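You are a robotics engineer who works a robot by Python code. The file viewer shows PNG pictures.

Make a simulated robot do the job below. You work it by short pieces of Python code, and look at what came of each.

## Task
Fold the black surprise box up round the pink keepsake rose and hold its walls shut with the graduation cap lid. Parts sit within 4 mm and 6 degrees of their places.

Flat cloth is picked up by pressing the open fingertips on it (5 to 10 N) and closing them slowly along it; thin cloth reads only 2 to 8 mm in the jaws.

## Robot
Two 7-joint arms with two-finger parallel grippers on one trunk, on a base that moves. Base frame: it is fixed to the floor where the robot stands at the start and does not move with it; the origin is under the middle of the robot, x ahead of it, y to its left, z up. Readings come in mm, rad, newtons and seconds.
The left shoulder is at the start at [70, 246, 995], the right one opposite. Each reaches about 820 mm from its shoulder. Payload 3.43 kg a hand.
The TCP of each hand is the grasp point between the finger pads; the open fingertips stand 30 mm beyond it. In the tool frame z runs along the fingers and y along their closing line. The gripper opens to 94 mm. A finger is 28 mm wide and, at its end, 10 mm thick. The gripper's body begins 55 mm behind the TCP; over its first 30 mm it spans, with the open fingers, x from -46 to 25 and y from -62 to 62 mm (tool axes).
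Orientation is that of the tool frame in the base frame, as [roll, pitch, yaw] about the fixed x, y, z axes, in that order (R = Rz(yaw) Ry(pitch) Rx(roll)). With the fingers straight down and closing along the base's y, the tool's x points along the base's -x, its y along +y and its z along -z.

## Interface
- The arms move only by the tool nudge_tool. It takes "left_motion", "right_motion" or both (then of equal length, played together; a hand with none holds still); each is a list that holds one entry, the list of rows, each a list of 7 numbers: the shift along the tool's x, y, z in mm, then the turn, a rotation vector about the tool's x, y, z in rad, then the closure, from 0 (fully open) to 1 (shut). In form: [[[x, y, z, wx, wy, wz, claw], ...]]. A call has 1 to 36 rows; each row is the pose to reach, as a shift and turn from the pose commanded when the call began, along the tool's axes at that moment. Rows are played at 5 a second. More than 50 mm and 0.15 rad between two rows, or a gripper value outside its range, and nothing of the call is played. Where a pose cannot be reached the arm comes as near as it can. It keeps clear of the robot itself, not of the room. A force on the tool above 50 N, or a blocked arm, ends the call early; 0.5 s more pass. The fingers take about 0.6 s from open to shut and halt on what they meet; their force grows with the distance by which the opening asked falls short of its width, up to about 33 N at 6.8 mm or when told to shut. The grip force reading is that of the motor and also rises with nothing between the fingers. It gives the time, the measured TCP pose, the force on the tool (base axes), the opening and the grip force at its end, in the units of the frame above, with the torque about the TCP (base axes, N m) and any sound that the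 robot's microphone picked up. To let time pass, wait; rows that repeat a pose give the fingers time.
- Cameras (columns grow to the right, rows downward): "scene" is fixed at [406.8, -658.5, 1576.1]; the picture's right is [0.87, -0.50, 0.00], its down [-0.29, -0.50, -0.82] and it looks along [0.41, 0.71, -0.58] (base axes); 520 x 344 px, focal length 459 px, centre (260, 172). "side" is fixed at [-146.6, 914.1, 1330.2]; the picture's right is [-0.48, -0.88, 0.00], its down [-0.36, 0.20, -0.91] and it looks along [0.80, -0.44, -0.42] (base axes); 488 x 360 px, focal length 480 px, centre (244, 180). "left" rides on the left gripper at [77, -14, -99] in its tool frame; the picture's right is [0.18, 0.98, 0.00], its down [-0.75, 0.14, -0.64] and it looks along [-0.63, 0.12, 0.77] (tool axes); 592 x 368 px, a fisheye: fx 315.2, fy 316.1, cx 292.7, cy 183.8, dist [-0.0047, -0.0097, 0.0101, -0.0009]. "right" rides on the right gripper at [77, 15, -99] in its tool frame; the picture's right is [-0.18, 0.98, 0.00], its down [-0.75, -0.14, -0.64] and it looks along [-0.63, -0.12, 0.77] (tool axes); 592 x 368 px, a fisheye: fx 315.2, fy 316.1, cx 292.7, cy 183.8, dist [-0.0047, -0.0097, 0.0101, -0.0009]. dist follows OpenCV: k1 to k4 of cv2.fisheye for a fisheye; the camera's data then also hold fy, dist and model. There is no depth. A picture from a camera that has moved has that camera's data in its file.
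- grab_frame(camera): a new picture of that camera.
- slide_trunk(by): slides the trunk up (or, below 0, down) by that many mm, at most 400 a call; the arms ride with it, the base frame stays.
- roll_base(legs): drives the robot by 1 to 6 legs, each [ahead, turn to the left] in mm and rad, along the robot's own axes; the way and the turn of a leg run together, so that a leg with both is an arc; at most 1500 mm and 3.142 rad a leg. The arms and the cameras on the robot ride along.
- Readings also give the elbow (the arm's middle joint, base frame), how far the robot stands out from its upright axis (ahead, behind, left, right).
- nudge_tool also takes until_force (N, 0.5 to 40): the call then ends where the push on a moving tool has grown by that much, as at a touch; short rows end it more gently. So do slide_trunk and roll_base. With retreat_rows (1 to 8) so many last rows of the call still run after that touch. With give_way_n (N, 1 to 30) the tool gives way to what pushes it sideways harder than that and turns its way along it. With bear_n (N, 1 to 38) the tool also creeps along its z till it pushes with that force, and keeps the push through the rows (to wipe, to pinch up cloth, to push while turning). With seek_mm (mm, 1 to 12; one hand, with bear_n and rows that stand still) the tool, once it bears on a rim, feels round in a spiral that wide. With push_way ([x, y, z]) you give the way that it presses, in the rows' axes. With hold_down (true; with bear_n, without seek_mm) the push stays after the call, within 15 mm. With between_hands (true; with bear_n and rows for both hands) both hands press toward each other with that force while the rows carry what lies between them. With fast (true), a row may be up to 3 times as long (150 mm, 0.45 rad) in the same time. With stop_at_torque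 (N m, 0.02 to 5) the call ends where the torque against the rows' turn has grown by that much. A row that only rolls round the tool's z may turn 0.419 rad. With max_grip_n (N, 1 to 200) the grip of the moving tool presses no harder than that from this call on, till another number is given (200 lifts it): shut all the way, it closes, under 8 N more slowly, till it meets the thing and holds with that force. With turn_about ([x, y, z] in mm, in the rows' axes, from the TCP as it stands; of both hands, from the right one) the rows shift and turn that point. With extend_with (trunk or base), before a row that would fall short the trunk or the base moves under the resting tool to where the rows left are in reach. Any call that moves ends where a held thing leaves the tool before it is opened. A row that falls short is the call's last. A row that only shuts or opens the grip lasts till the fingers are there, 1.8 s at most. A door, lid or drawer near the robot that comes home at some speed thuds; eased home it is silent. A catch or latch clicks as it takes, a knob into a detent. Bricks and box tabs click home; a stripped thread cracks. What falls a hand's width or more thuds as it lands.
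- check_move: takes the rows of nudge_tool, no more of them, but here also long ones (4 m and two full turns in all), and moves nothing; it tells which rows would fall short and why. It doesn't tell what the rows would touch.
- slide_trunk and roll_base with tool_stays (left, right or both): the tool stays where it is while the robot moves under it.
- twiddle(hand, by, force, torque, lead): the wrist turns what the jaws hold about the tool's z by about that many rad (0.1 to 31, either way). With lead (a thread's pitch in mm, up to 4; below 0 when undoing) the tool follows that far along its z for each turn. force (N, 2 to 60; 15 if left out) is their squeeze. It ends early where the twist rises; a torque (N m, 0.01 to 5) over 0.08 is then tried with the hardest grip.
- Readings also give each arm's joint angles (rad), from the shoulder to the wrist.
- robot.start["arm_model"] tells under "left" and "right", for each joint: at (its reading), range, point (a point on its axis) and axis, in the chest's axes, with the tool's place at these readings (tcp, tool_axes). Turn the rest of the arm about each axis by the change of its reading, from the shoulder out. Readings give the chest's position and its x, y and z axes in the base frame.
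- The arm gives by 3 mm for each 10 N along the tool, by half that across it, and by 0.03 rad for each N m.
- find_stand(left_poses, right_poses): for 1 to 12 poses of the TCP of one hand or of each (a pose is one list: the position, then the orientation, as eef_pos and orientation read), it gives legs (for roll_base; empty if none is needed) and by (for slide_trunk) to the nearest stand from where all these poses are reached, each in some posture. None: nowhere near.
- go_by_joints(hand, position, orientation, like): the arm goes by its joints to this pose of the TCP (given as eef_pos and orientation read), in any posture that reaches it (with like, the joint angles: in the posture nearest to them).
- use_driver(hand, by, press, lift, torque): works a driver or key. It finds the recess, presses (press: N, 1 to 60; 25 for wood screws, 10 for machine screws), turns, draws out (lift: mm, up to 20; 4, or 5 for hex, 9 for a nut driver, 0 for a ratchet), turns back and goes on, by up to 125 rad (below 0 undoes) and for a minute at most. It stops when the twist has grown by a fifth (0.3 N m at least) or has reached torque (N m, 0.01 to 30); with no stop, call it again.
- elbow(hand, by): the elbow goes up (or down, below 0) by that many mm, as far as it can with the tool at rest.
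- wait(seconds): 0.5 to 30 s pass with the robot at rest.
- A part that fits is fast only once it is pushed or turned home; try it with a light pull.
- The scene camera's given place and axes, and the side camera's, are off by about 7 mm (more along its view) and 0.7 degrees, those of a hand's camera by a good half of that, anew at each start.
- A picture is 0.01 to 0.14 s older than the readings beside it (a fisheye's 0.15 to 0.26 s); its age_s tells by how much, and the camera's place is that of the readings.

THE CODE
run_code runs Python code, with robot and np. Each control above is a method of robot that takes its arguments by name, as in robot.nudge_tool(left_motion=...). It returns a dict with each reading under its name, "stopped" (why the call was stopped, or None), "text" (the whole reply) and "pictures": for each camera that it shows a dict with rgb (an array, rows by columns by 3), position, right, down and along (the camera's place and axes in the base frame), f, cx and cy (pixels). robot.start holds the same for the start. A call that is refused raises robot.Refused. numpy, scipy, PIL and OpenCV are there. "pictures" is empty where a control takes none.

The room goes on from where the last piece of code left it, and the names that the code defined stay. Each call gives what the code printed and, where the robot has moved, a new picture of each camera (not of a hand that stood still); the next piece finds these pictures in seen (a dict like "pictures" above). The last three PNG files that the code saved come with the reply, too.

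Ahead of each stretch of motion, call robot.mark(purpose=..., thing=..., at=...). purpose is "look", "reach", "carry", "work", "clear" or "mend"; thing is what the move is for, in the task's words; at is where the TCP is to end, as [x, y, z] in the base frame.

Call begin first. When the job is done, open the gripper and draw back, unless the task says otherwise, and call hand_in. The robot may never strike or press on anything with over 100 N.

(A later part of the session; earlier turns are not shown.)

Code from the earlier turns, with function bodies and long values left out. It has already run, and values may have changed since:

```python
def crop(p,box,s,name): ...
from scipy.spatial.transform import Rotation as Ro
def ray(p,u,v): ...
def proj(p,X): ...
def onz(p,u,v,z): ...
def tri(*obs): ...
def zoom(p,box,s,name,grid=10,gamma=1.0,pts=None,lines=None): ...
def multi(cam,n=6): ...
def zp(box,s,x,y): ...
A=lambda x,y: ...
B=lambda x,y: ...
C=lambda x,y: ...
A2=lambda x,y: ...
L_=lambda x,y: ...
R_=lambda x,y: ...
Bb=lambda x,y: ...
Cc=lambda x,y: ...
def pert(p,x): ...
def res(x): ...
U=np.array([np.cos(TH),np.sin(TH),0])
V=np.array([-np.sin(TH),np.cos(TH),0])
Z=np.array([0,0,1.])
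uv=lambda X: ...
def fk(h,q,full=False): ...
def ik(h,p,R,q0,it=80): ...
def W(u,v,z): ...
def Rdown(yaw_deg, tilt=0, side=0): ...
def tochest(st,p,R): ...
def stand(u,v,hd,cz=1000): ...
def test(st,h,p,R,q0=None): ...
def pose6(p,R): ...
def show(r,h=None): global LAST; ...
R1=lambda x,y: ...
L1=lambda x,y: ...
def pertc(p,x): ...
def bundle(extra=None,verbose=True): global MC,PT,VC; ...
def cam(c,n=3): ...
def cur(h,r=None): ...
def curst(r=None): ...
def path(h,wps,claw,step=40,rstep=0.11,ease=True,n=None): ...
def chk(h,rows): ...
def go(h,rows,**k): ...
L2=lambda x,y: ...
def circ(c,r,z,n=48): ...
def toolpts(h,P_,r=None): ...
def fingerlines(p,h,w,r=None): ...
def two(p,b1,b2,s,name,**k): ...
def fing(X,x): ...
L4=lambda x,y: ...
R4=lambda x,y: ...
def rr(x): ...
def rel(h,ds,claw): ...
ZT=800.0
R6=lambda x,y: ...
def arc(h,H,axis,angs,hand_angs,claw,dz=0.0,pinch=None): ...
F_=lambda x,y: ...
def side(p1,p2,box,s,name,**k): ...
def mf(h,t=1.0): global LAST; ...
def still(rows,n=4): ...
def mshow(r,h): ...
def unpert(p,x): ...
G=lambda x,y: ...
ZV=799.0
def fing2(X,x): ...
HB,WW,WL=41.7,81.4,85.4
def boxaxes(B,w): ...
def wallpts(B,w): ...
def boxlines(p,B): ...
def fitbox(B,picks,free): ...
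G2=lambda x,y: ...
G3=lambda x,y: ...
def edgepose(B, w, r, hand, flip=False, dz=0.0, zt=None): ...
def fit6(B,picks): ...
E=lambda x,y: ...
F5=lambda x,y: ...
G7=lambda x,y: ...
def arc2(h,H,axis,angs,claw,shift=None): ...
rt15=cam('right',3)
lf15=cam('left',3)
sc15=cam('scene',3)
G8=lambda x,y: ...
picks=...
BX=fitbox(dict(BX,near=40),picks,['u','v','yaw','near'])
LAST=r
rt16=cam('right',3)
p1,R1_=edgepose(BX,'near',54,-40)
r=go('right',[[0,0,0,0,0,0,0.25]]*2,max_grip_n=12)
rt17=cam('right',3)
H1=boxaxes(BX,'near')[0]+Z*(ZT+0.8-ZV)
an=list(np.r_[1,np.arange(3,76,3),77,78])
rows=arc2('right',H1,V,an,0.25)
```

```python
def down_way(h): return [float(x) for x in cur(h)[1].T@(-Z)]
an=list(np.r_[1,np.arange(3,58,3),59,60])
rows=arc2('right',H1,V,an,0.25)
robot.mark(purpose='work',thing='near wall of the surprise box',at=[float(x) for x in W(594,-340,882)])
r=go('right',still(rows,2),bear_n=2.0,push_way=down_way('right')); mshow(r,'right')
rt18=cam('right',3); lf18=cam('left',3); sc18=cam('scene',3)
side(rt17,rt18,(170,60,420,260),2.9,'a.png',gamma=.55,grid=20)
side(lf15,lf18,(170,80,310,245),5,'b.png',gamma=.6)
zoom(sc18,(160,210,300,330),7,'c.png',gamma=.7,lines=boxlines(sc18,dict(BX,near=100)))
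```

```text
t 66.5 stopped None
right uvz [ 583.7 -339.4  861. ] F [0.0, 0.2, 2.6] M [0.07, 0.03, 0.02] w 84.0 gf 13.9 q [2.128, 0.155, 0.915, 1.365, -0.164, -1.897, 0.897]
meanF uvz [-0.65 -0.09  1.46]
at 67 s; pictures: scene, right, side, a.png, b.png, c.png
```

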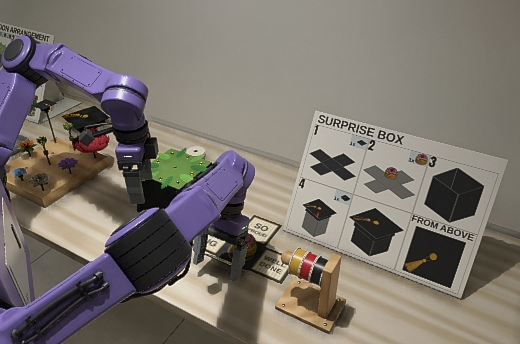

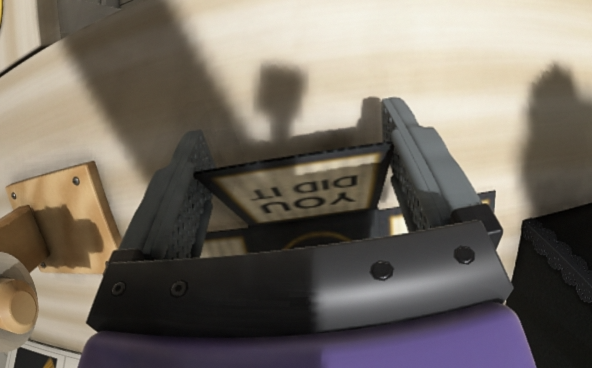

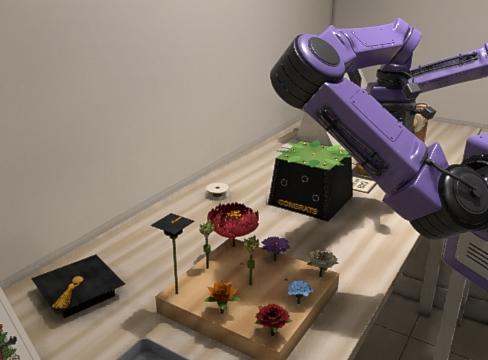

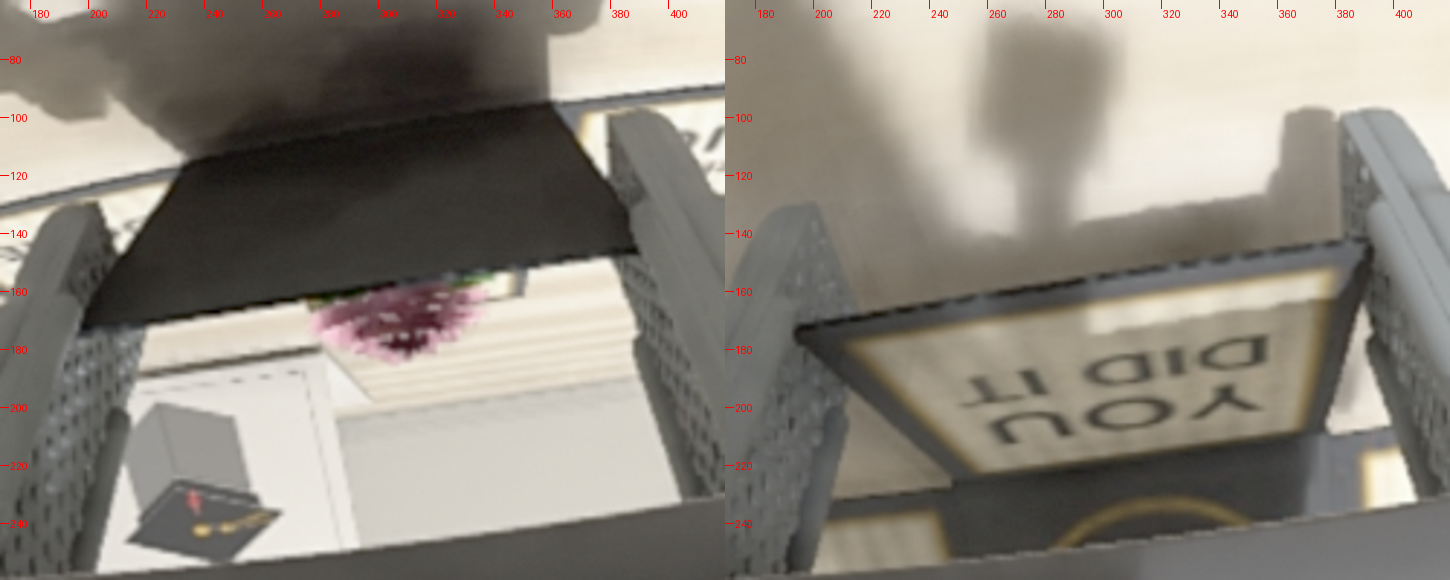

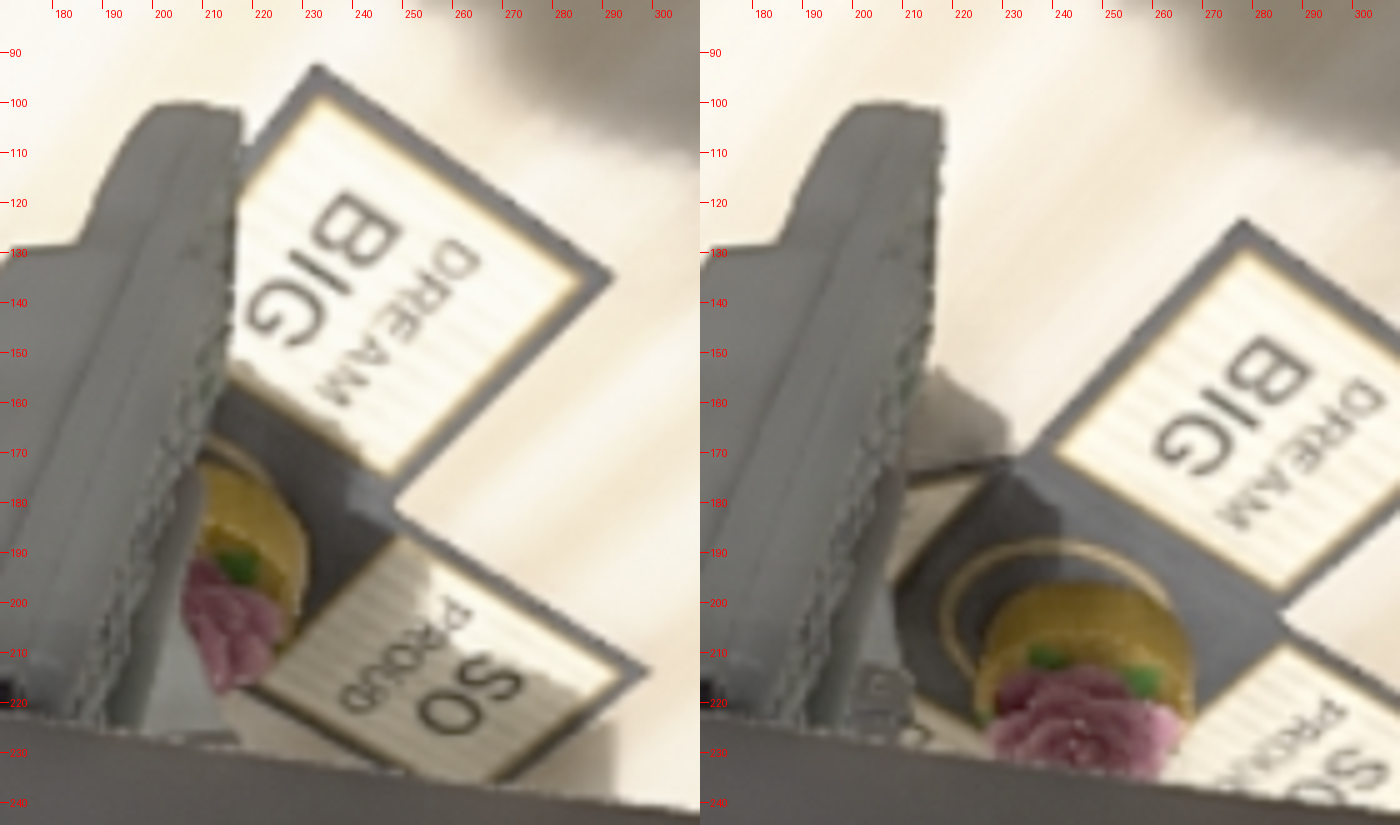

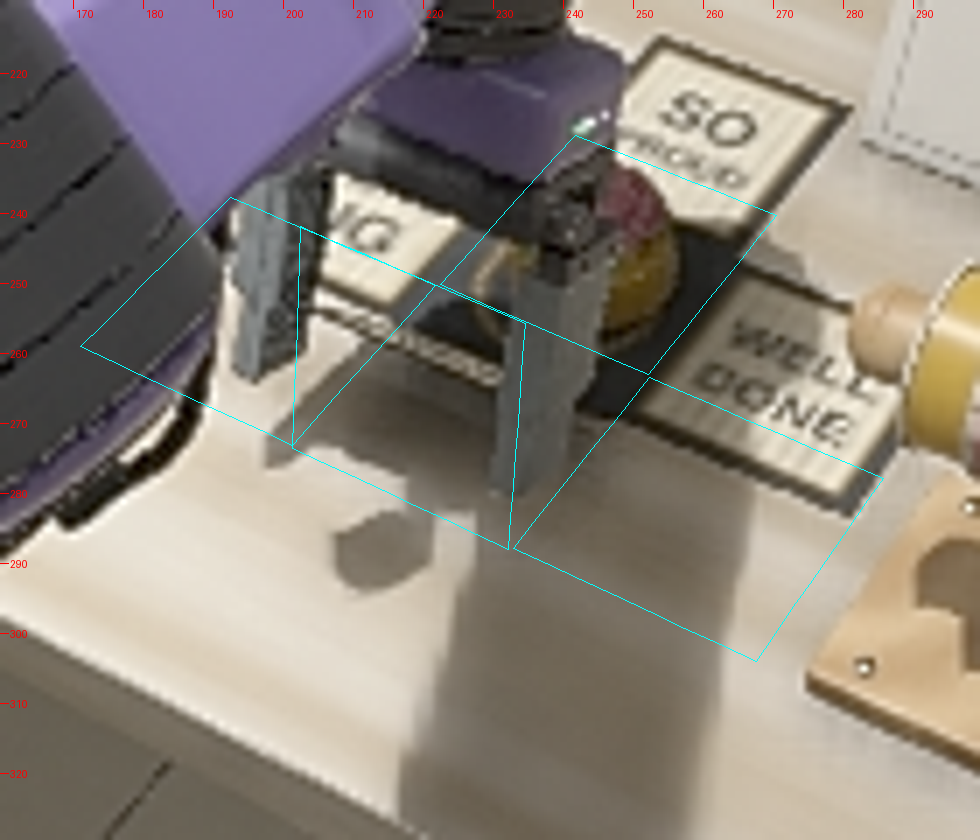

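```python
print(LAST['text'])
r=robot.wait(seconds=0.5); show(r,'right'); mshow(r,'right')
rt19=cam('right',3); lf19=cam('left',3); sc19=cam('scene',3)
two(rt19,(170,115,260,245),(340,85,430,215),7.5,'a.png',gamma=.55)
zoom(lf19,(190,100,380,260),6,'b.png',gamma=.7,grid=20)
```

```text
time_s: 66.5
left_eef_pos: [581.9, 163.9, 990.5]
left_orientation: [3.139, 0.002, 2.607]
left_contact_force: [-0.8, 0.0, -0.1]
left_mean force: [-0.18, -0.13, -0.37]
left_moment: [0.01, -0.01, 0.0]
left_grip_width: 75.0
left_gripper_force: 0.0
left_joint angles: [2.431, 0.663, 1.223, 1.981, 1.665, 1.857, -3.011]
left_elbow: [458.9, 476.1, 1172.9]
right_eef_pos: [675.1, -10.9, 861.0]
right_orientation: [3.141, -0.347, -2.627]
right_contact_force: [0.0, 0.2, 2.6]
right_mean force: [-0.52, -0.4, 1.46]
right_moment: [0.07, 0.03, 0.02]
right_grip_width: 84.0
right_gripper_force: 13.9
right_joint angles: [2.128, 0.155, 0.915, 1.365, -0.164, -1.897, 0.897]
right_elbow: [496.7, -200.8, 1132.8]
right joints allow a turn about the tool's z of: [2.443, -4.712]
trunk travel left (down, up): [-575.0, 265.0]
robot x, y, heading: [192.5, 88.8, -0.071]
stands out: [599.0, 272.0, 473.0, 345.0]
chest position: [190.5, 93.4, 995.9]
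chest axes: [[0.9973, -0.0735, 0.0001], [0.0735, 0.9973, 0.0001], [-0.0001, 0.0, 1.0]]
t 67.0 stopped None
right uvz [ 583.5 -338.8  861.1] F [-0.4, -0.4, 1.2] M [0.08, -0.01, 0.05] w 84.0 gf 13.7 q [2.128, 0.155, 0.915, 1.367, -0.166, -1.894, 0.897]
meanF uvz [-0.42  0.15  1.86]
at 67 s; pictures: scene, side, a.png, b.png
```

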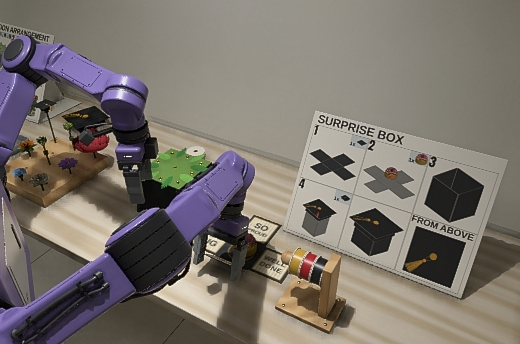

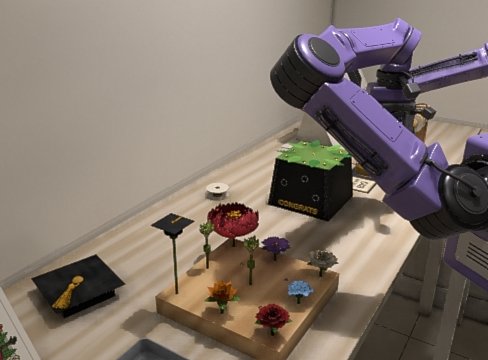

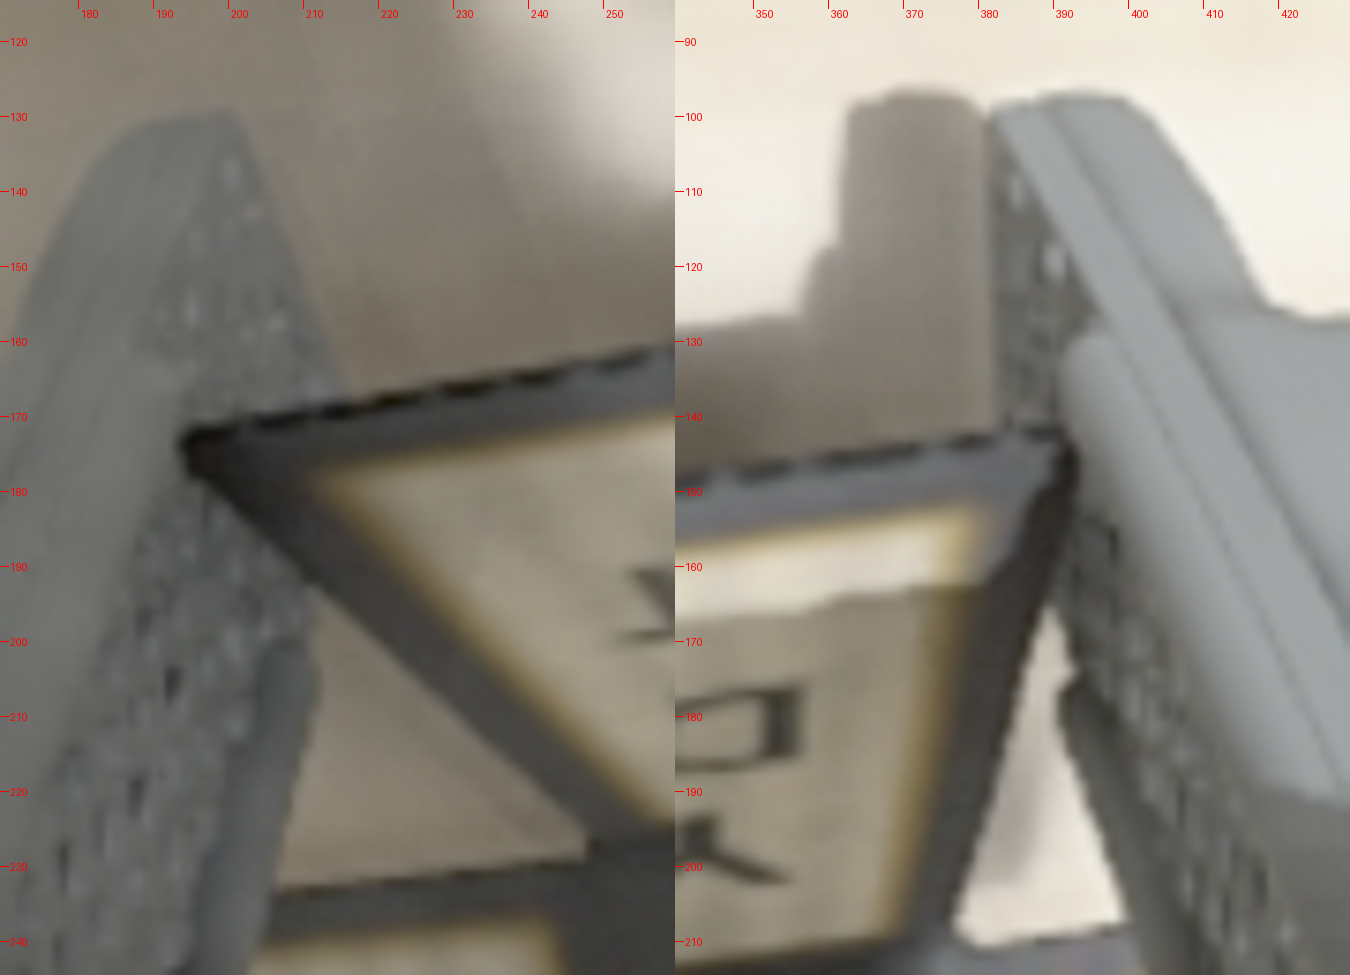

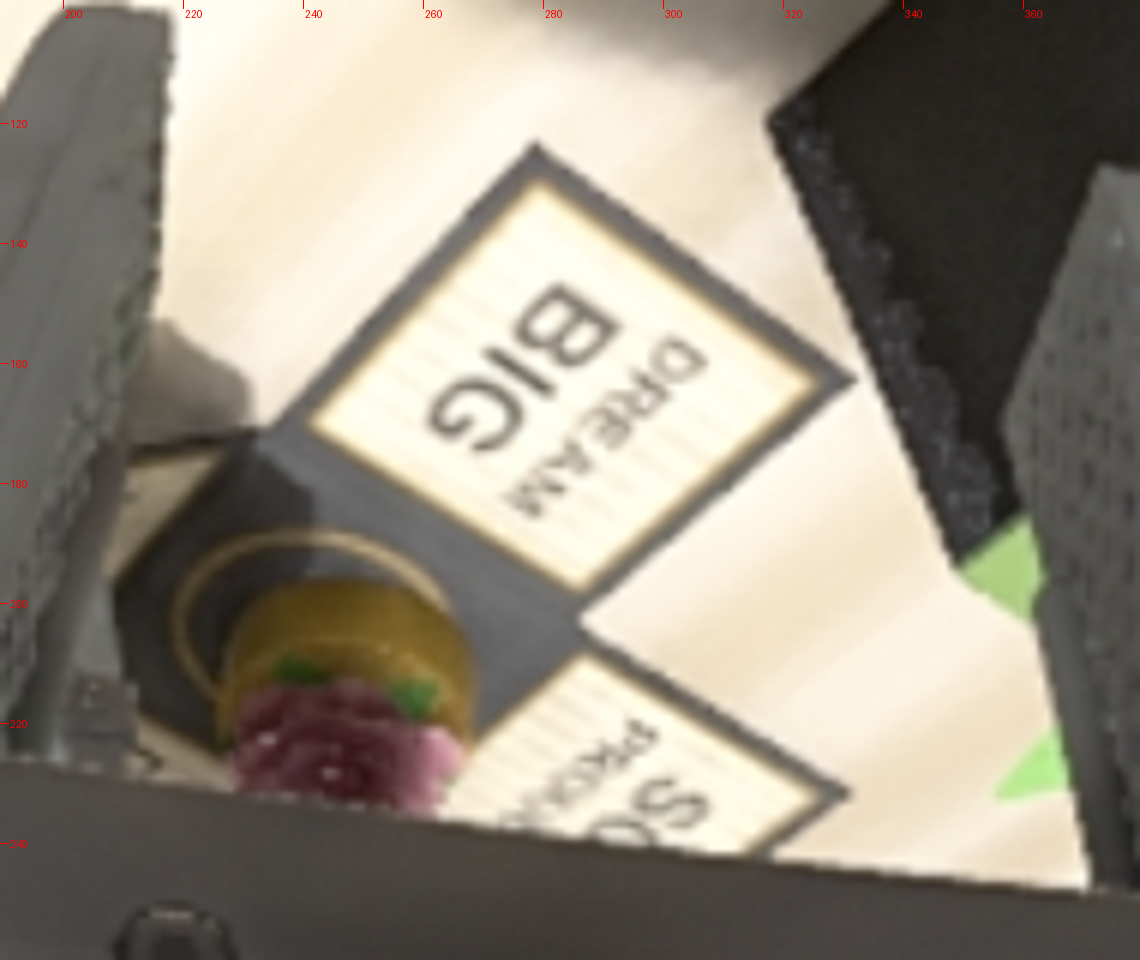

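```python
F6=lambda x,y:zp((190,100),6,x,y)
picks=[(lf19,'left',2,F6(535,139)),(lf19,'left',1,F6(858,380)),(lf19,'left',0,F6(577,615)),(lf19,'far',2,F6(855,793)),(sc18,'far',2,E(661,33)),(sc18,'far',1,E(855,105)),(sc18,'right',1,E(848,520)),
(rt19,'near',2,(193.3,174)),(rt19,'near',1,(393,143)),(rt19,'near',3,(247.5,227)),]
BX=fitbox(dict(BX,u=670,near=45),picks,['u','v','yaw','near'])
pT,RT_=cur('right'); top=wallpts(BX,'near')[1:3].mean(0); print(uv(top),(RT_.T@(top-pT)).round(1))
d=W(582-BX['u'],-309-BX['v'],0); print(uv(d))
rows=path('right',[(pT+W(d@U*0.5,d@V*0.3,0.7),RT_),(pT+d+Z*0.7,RT_)],0.25,step=9); chk('right',rows)
```

```text
{'u': 675.52, 'v': -337.96, 'yaw': 0.01, 'near': 46.68, 'far': 0, 'left': 0, 'right': 0} res [ 0.2  0.   0.2 -0.4  0.2  0.9 -0.3 -0.4 -0.2  0.8  0.1  1.2 -0.1  0.6
 -5.2 -0.1  0.6 -0.1  0.7  1.5]
[ 575.2 -338.   861.1] [7.8 0.9 2.8]
[-93.5  29.    0. ]
16 rows; every row is in reach
at 67 s; pictures: scene, side
```

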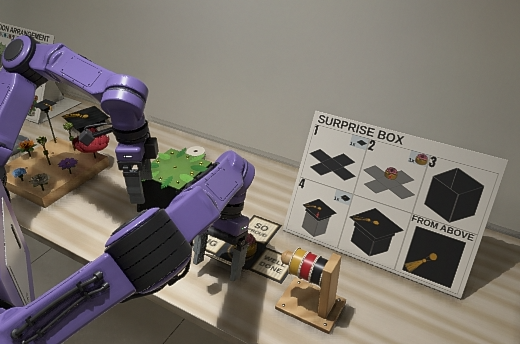

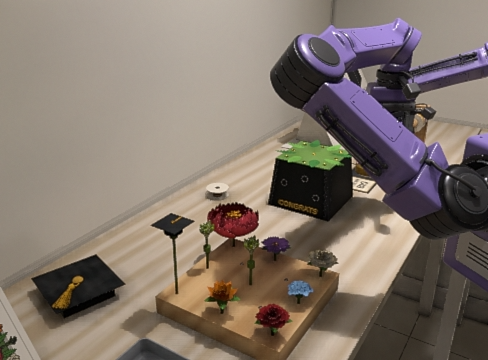

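```python
robot.mark(purpose='mend',thing='black surprise box',at=[float(x) for x in pT+d])
r=go('right',rows)
rt20=cam('right',3); lf20=cam('left',3); sc20=cam('scene',3)
B2=dict(BX,u=582,v=-309)
zoom(lf20,(100,40,320,240),5.5,'b.png',gamma=.7,grid=20,lines=boxlines(lf20,B2))
zoom(sc20,(140,210,290,330),7,'c.png',gamma=.7,lines=boxlines(sc20,B2))
```

```text
t 70.8 stopped None
right uvz [ 490.1 -309.3  861.2] F [0.1, 1.0, 0.0] M [0.02, 0.02, -0.01] w 84.0 gf 14.3 q [2.299, 0.356, 0.915, 1.843, -0.248, -1.724, 1.002]
at 71 s; pictures: scene, right, side, b.png, c.png
```

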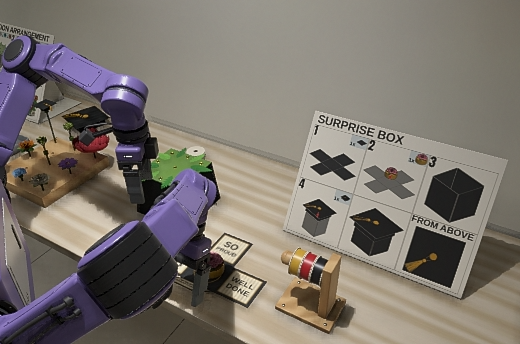

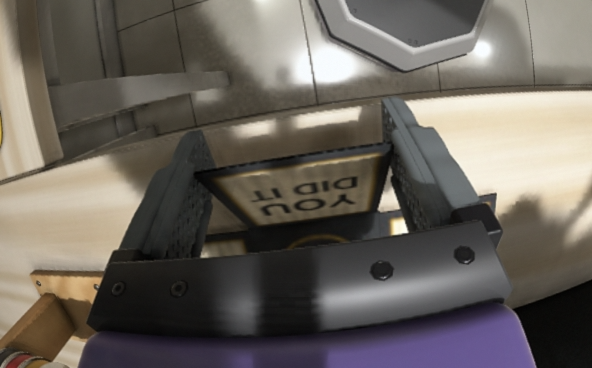

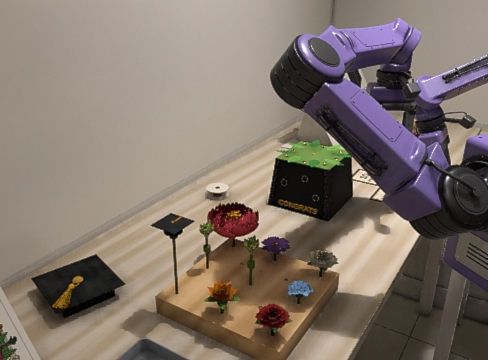

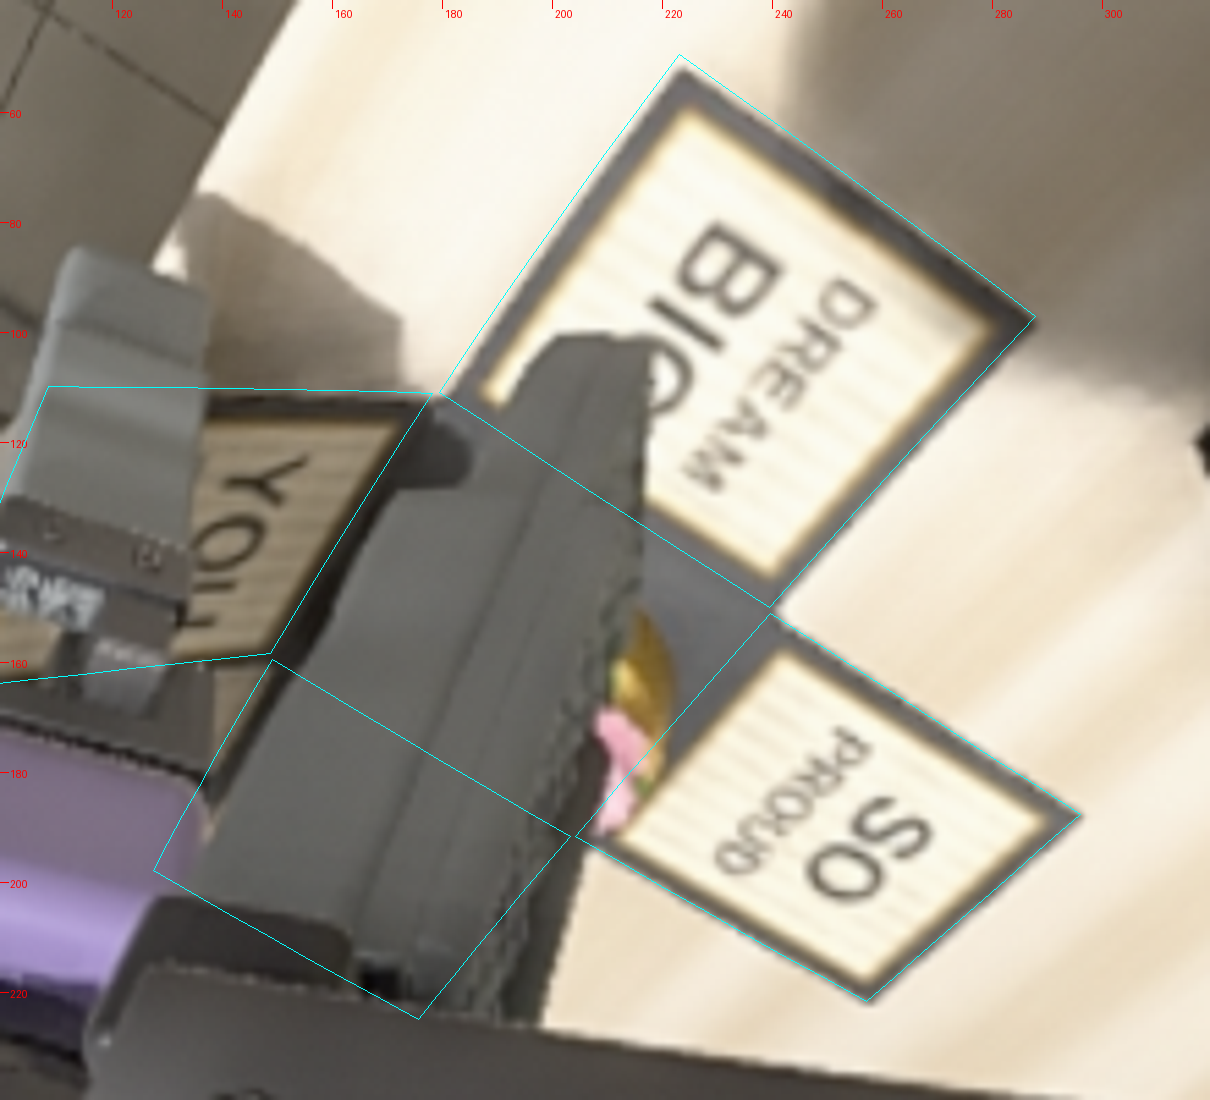

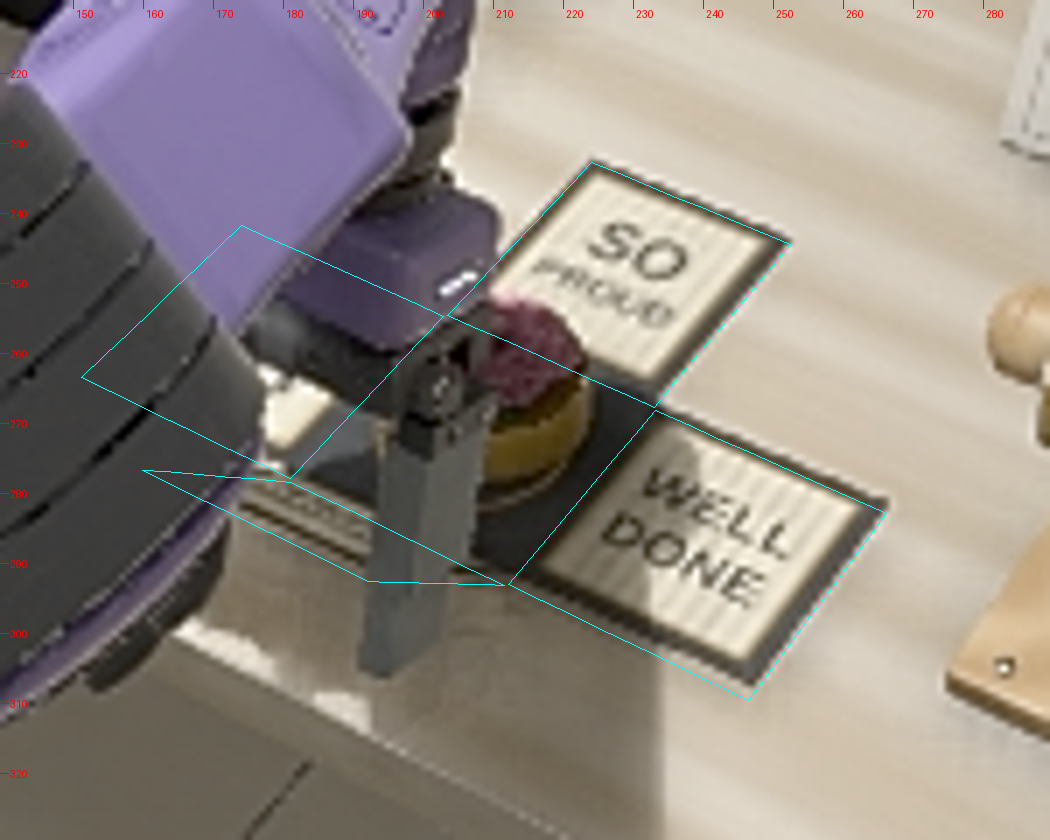

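```python
BX=dict(BX,u=583,v=-309.5)
Rh=Rdown(-68,32)
H,o,t=boxaxes(BX,'left'); cpt=H+o*70; cpt[2]=ZT+1.2
ph=cpt-Rh@np.array([14,0,30.])
print(uv(ph))
rows=path('left',[(ph+Z*60+V*15,Rh),(ph+Z*7,Rh)],[0.2,1.0],step=25); chk('left',rows)
q,e=test(curst(),'left',ph,Rh,LAST['left_joint angles']); print(q.round(2),e)
```

```text
[ 581.5 -194.1  834.1]
11 rows; every row is in reach
[ 2.15  0.73  1.05  2.38  0.97  1.05 -2.25] 5.7070819424706285e-05
at 71 s; pictures: scene, side
```

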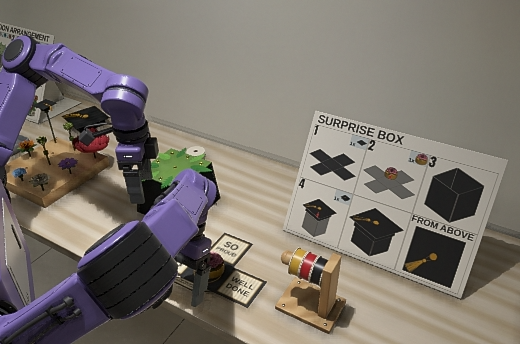

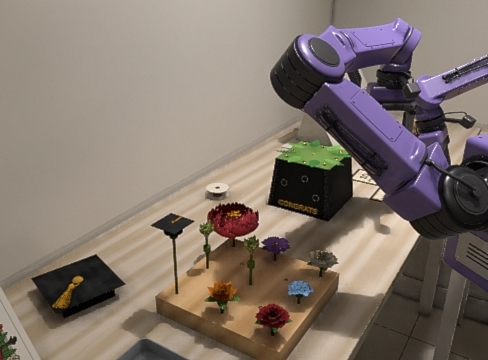

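```python
robot.mark(purpose='work',thing='black surprise box (hold it down by a flap)',at=[float(x) for x in ph])
r=go('left',rows)
r=go('left',[[0,0,0,0,0,0,1.0]]*6,bear_n=8,push_way=down_way('left'),hold_down=True); mshow(r,'left'); show(r,'right')
lf21=cam('left',3); sc21=cam('scene',3)
zoom(sc21,(120,190,290,330),6.5,'c.png',gamma=.7,lines=boxlines(sc21,BX))
```

```text
t 73.7 stopped None
left uvz [ 583.2 -193.   843.3] F [0.8, -0.2, 0.2] M [0.0, 0.04, 0.04] w 0.0 gf 25.3 q [2.14, 0.757, 1.086, 2.381, 0.979, 1.087, -2.299]
t 75.1 stopped None
left uvz [ 583.9 -192.7  833.9] F [-0.1, 1.2, 10.8] M [-0.02, -0.03, -0.02] w 0.0 gf 26.1 q [2.124, 0.754, 1.068, 2.382, 0.941, 1.073, -2.272]
meanF uvz [0.15 0.23 3.41]
t 75.1 stopped None
right uvz [ 489.8 -308.9  860.7] F [-0.1, 0.9, -1.4] M [-0.08, -0.02, -0.07] w 84.0 gf 13.2 q [2.297, 0.354, 0.915, 1.841, -0.25, -1.724, 1.005]
at 75 s; pictures: scene, left, side, c.png
```

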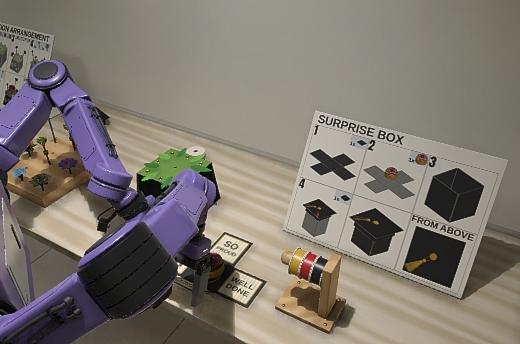

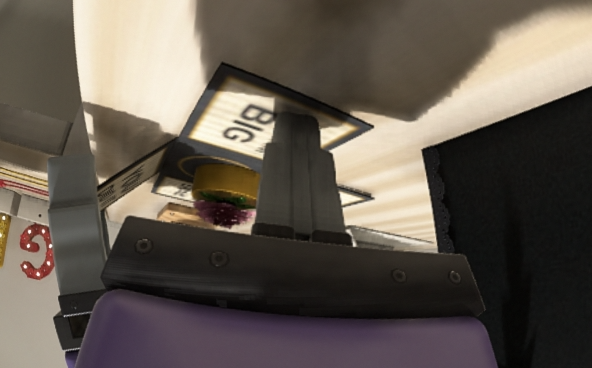

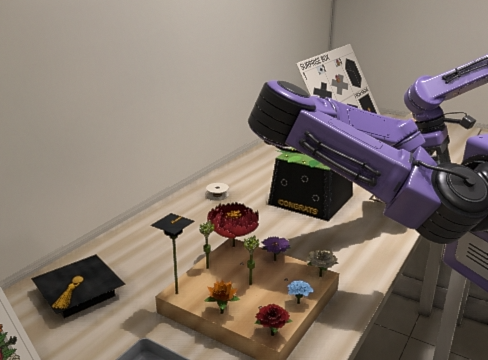

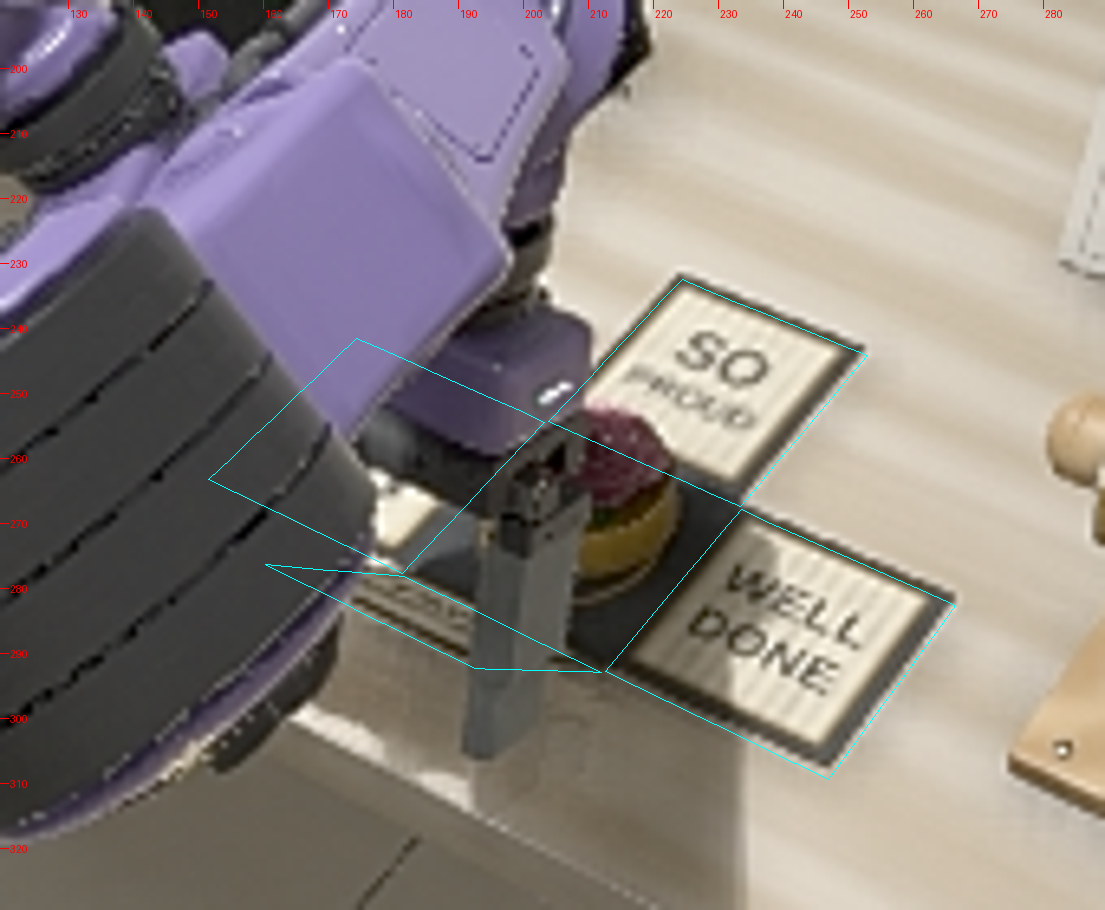

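```python
def pivot_rows(h,B,w,ths,hands,piv,claw,Rbase,r=WL,dz=0.0):
    # pivot point piv (tool axes) follows the wall's top; the hand turns about the crease's axis by 'hands' (deg) from Rbase
    p0,R0=cur(h); H,o,t=boxaxes(B,w); H=H+Z*(ZT+0.6-ZV); ax=np.cross(o,Z); rows=[]
    cl=claw if np.ndim(claw) else [claw]*len(ths)
    rr=r if np.ndim(r) else [r]*len(ths)
    for th,hd,c,r_ in zip(ths,hands,cl,rr):
        X=H+r_*(o*np.cos(np.radians(th))+Z*np.sin(np.radians(th)))+Z*dz
        R=Ro.from_rotvec(ax*np.radians(hd)).as_matrix()@Rbase; p=X-R@piv
        rows.append([float(x) for x in np.r_[R0.T@(p-p0),Ro.from_matrix(R0.T@R).as_rotvec(),c]])
    return rows
pT,RT_=cur('right'); piv=np.array([7.8,0,2.8]); X=pT+RT_@piv
H,o,t=boxaxes(dict(BX,v=-309),'near'); H=H+Z*(ZT+0.6-ZV)
r0=np.hypot((X-H)@o,(X-H)[2]); th0=np.degrees(np.arctan2((X-H)[2],(X-H)@o)); print(r0,th0)
ths=np.r_[th0+1.5,np.arange(50,91,4)]
rows=pivot_rows('right',dict(BX,v=-309),'near',ths,np.linspace(0,5,len(ths)),piv,0.25,RT_,r=np.linspace(r0,r0-1.0,len(ths))); chk('right',rows)
robot.mark(purpose='work',thing='near wall of the surprise box',at=[float(x) for x in W(550,-309,885)])
r=go('right',still(rows,6),max_grip_n=8); mshow(r,'right'); mshow(r,'left')
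lf22=cam('left',3); sc22=cam('scene',3); rt22=cam('right',3)
zoom(lf22,(60,40,400,260),4,'a.png',gamma=.7,grid=20,lines=boxlines(lf22,dict(BX,near=90)))
zoom(sc22,(140,210,290,330),7,'c.png',gamma=.7,lines=boxlines(sc22,dict(BX,near=90)))
```

```text
84.79911633755987 45.174514266459006
12 rows; every row is in reach
t 78.8 stopped None
right uvz [ 548.3 -311.4  883.4] F [-1.0, 1.7, -0.8] M [0.05, 0.05, 0.09] w 83.7 gf 7.0 q [2.231, 0.148, 0.901, 1.48, -0.016, -1.965, 0.977]
meanF uvz [-0.35  0.85 -1.52]
meanF uvz [0.56 0.19 7.36]
at 79 s; pictures: scene, right, side, a.png, c.png
```

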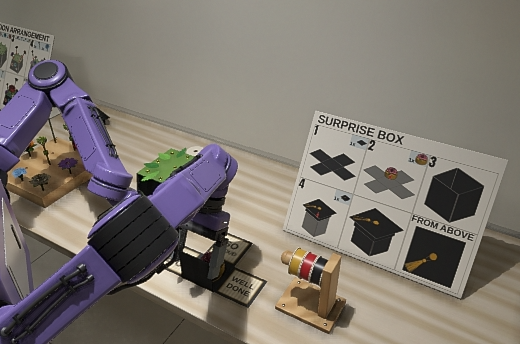

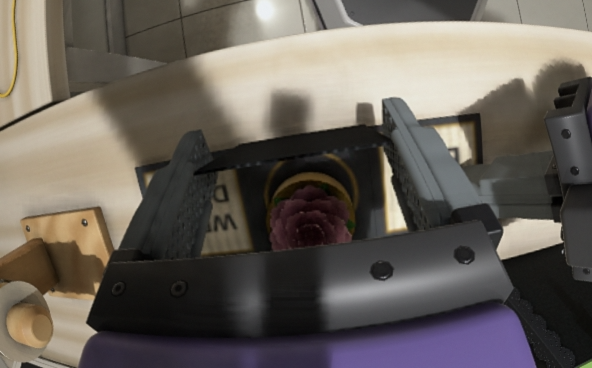

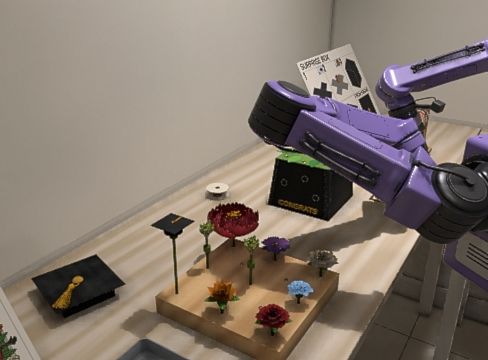

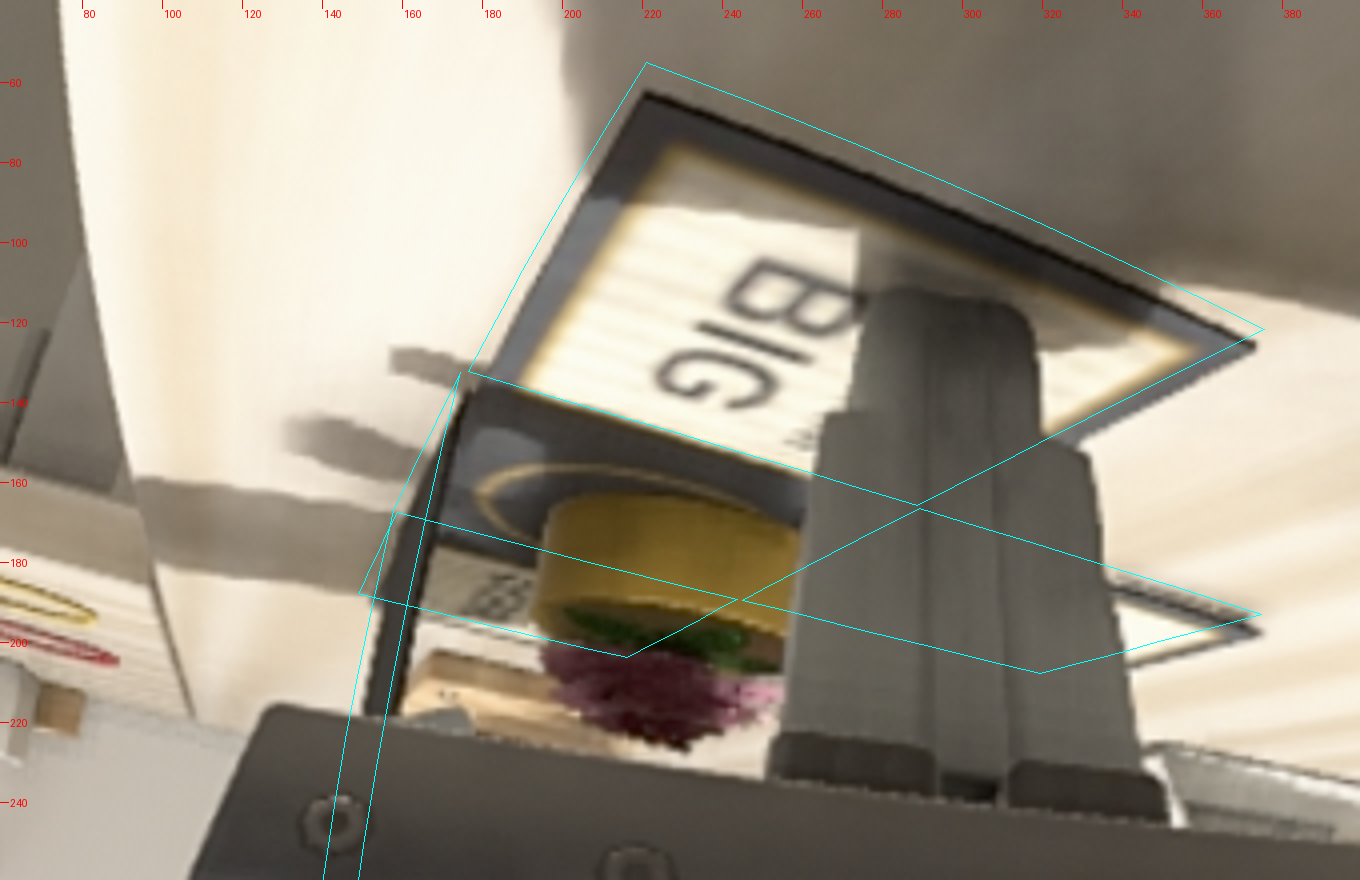

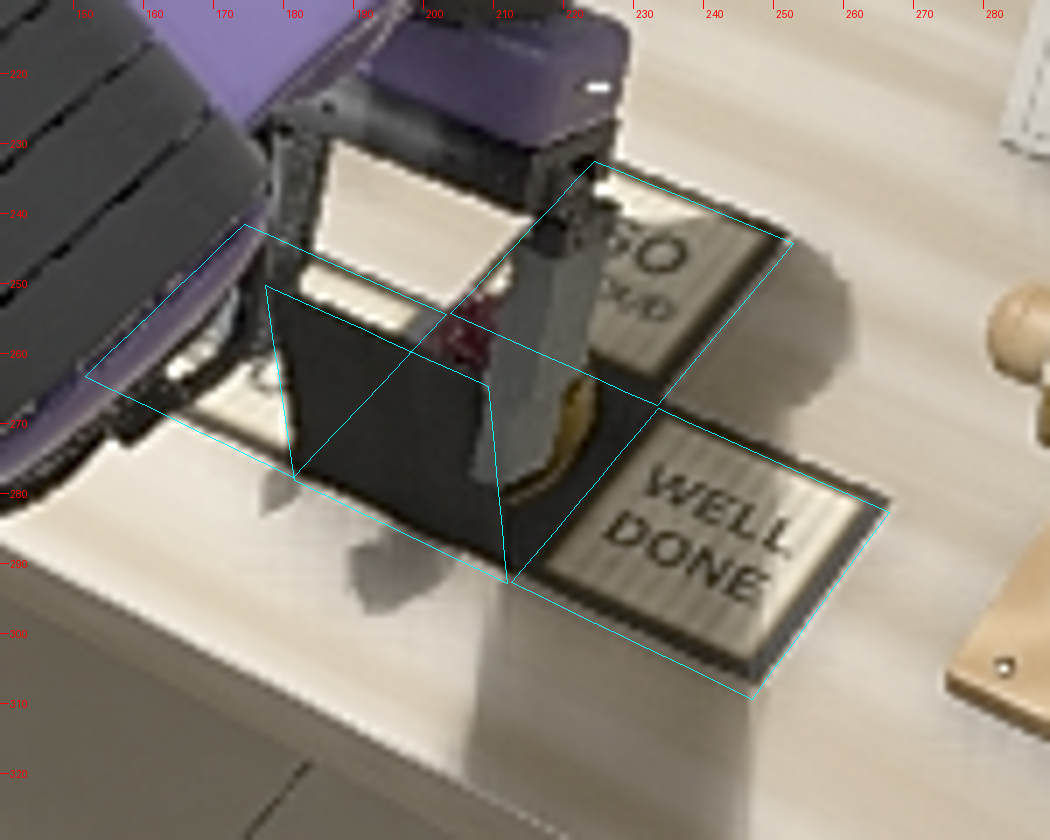

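```python
pT,RT_=cur('right'); X=pT+RT_@piv
Bv=dict(BX,v=-310.5)
H,o,t=boxaxes(Bv,'near'); H=H+Z*(ZT+0.6-ZV)
r0=np.hypot((X-H)@o,(X-H)[2]); th0=np.degrees(np.arctan2((X-H)[2],(X-H)@o)); print(r0,th0)
ths=np.arange(92,123,3.0)
rr_=np.interp(ths,[90,98,122],[r0,r0-1.2,r0-1.2])
rows=pivot_rows('right',Bv,'near',ths,np.linspace(0,6,len(ths)),piv,0.25,RT_,r=rr_); chk('right',rows)
robot.mark(purpose='work',thing='near wall of the surprise box',at=[float(x) for x in W(594,-309,872)])
r=go('right',rows,until_force=4.0)
mf('right',1.0); mshow(LAST,'left')
lf23=cam('left',3); sc23=cam('scene',3); rt23=cam('right',3)
zoom(lf23,(60,40,400,260),4,'a.png',gamma=.7,grid=20,lines=boxlines(lf23,dict(BX,near=122)))
zoom(sc23,(140,210,290,330),7,'c.png',gamma=.7,lines=boxlines(sc23,dict(BX,near=122)))
```

```text
83.5648466060937 89.16791399942414
11 rows; every row is in reach
t 81.7 stopped None
right uvz [ 592.9 -309.8  868.3] F [-0.8, -1.4, 0.4] M [-0.06, 0.07, 0.06] w 81.1 gf 5.6 q [2.079, -0.058, 0.848, 1.107, 0.18, -2.222, 1.023]
meanF uvz [-0.87 -0.68  0.69] M [-0.1, 0.03, 0.01] pos [ 593.1 -309.8  868.2] w 81.1
meanF uvz [ 1.37 -0.96  7.31]
at 83 s; pictures: scene, right, side, a.png, c.png
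```

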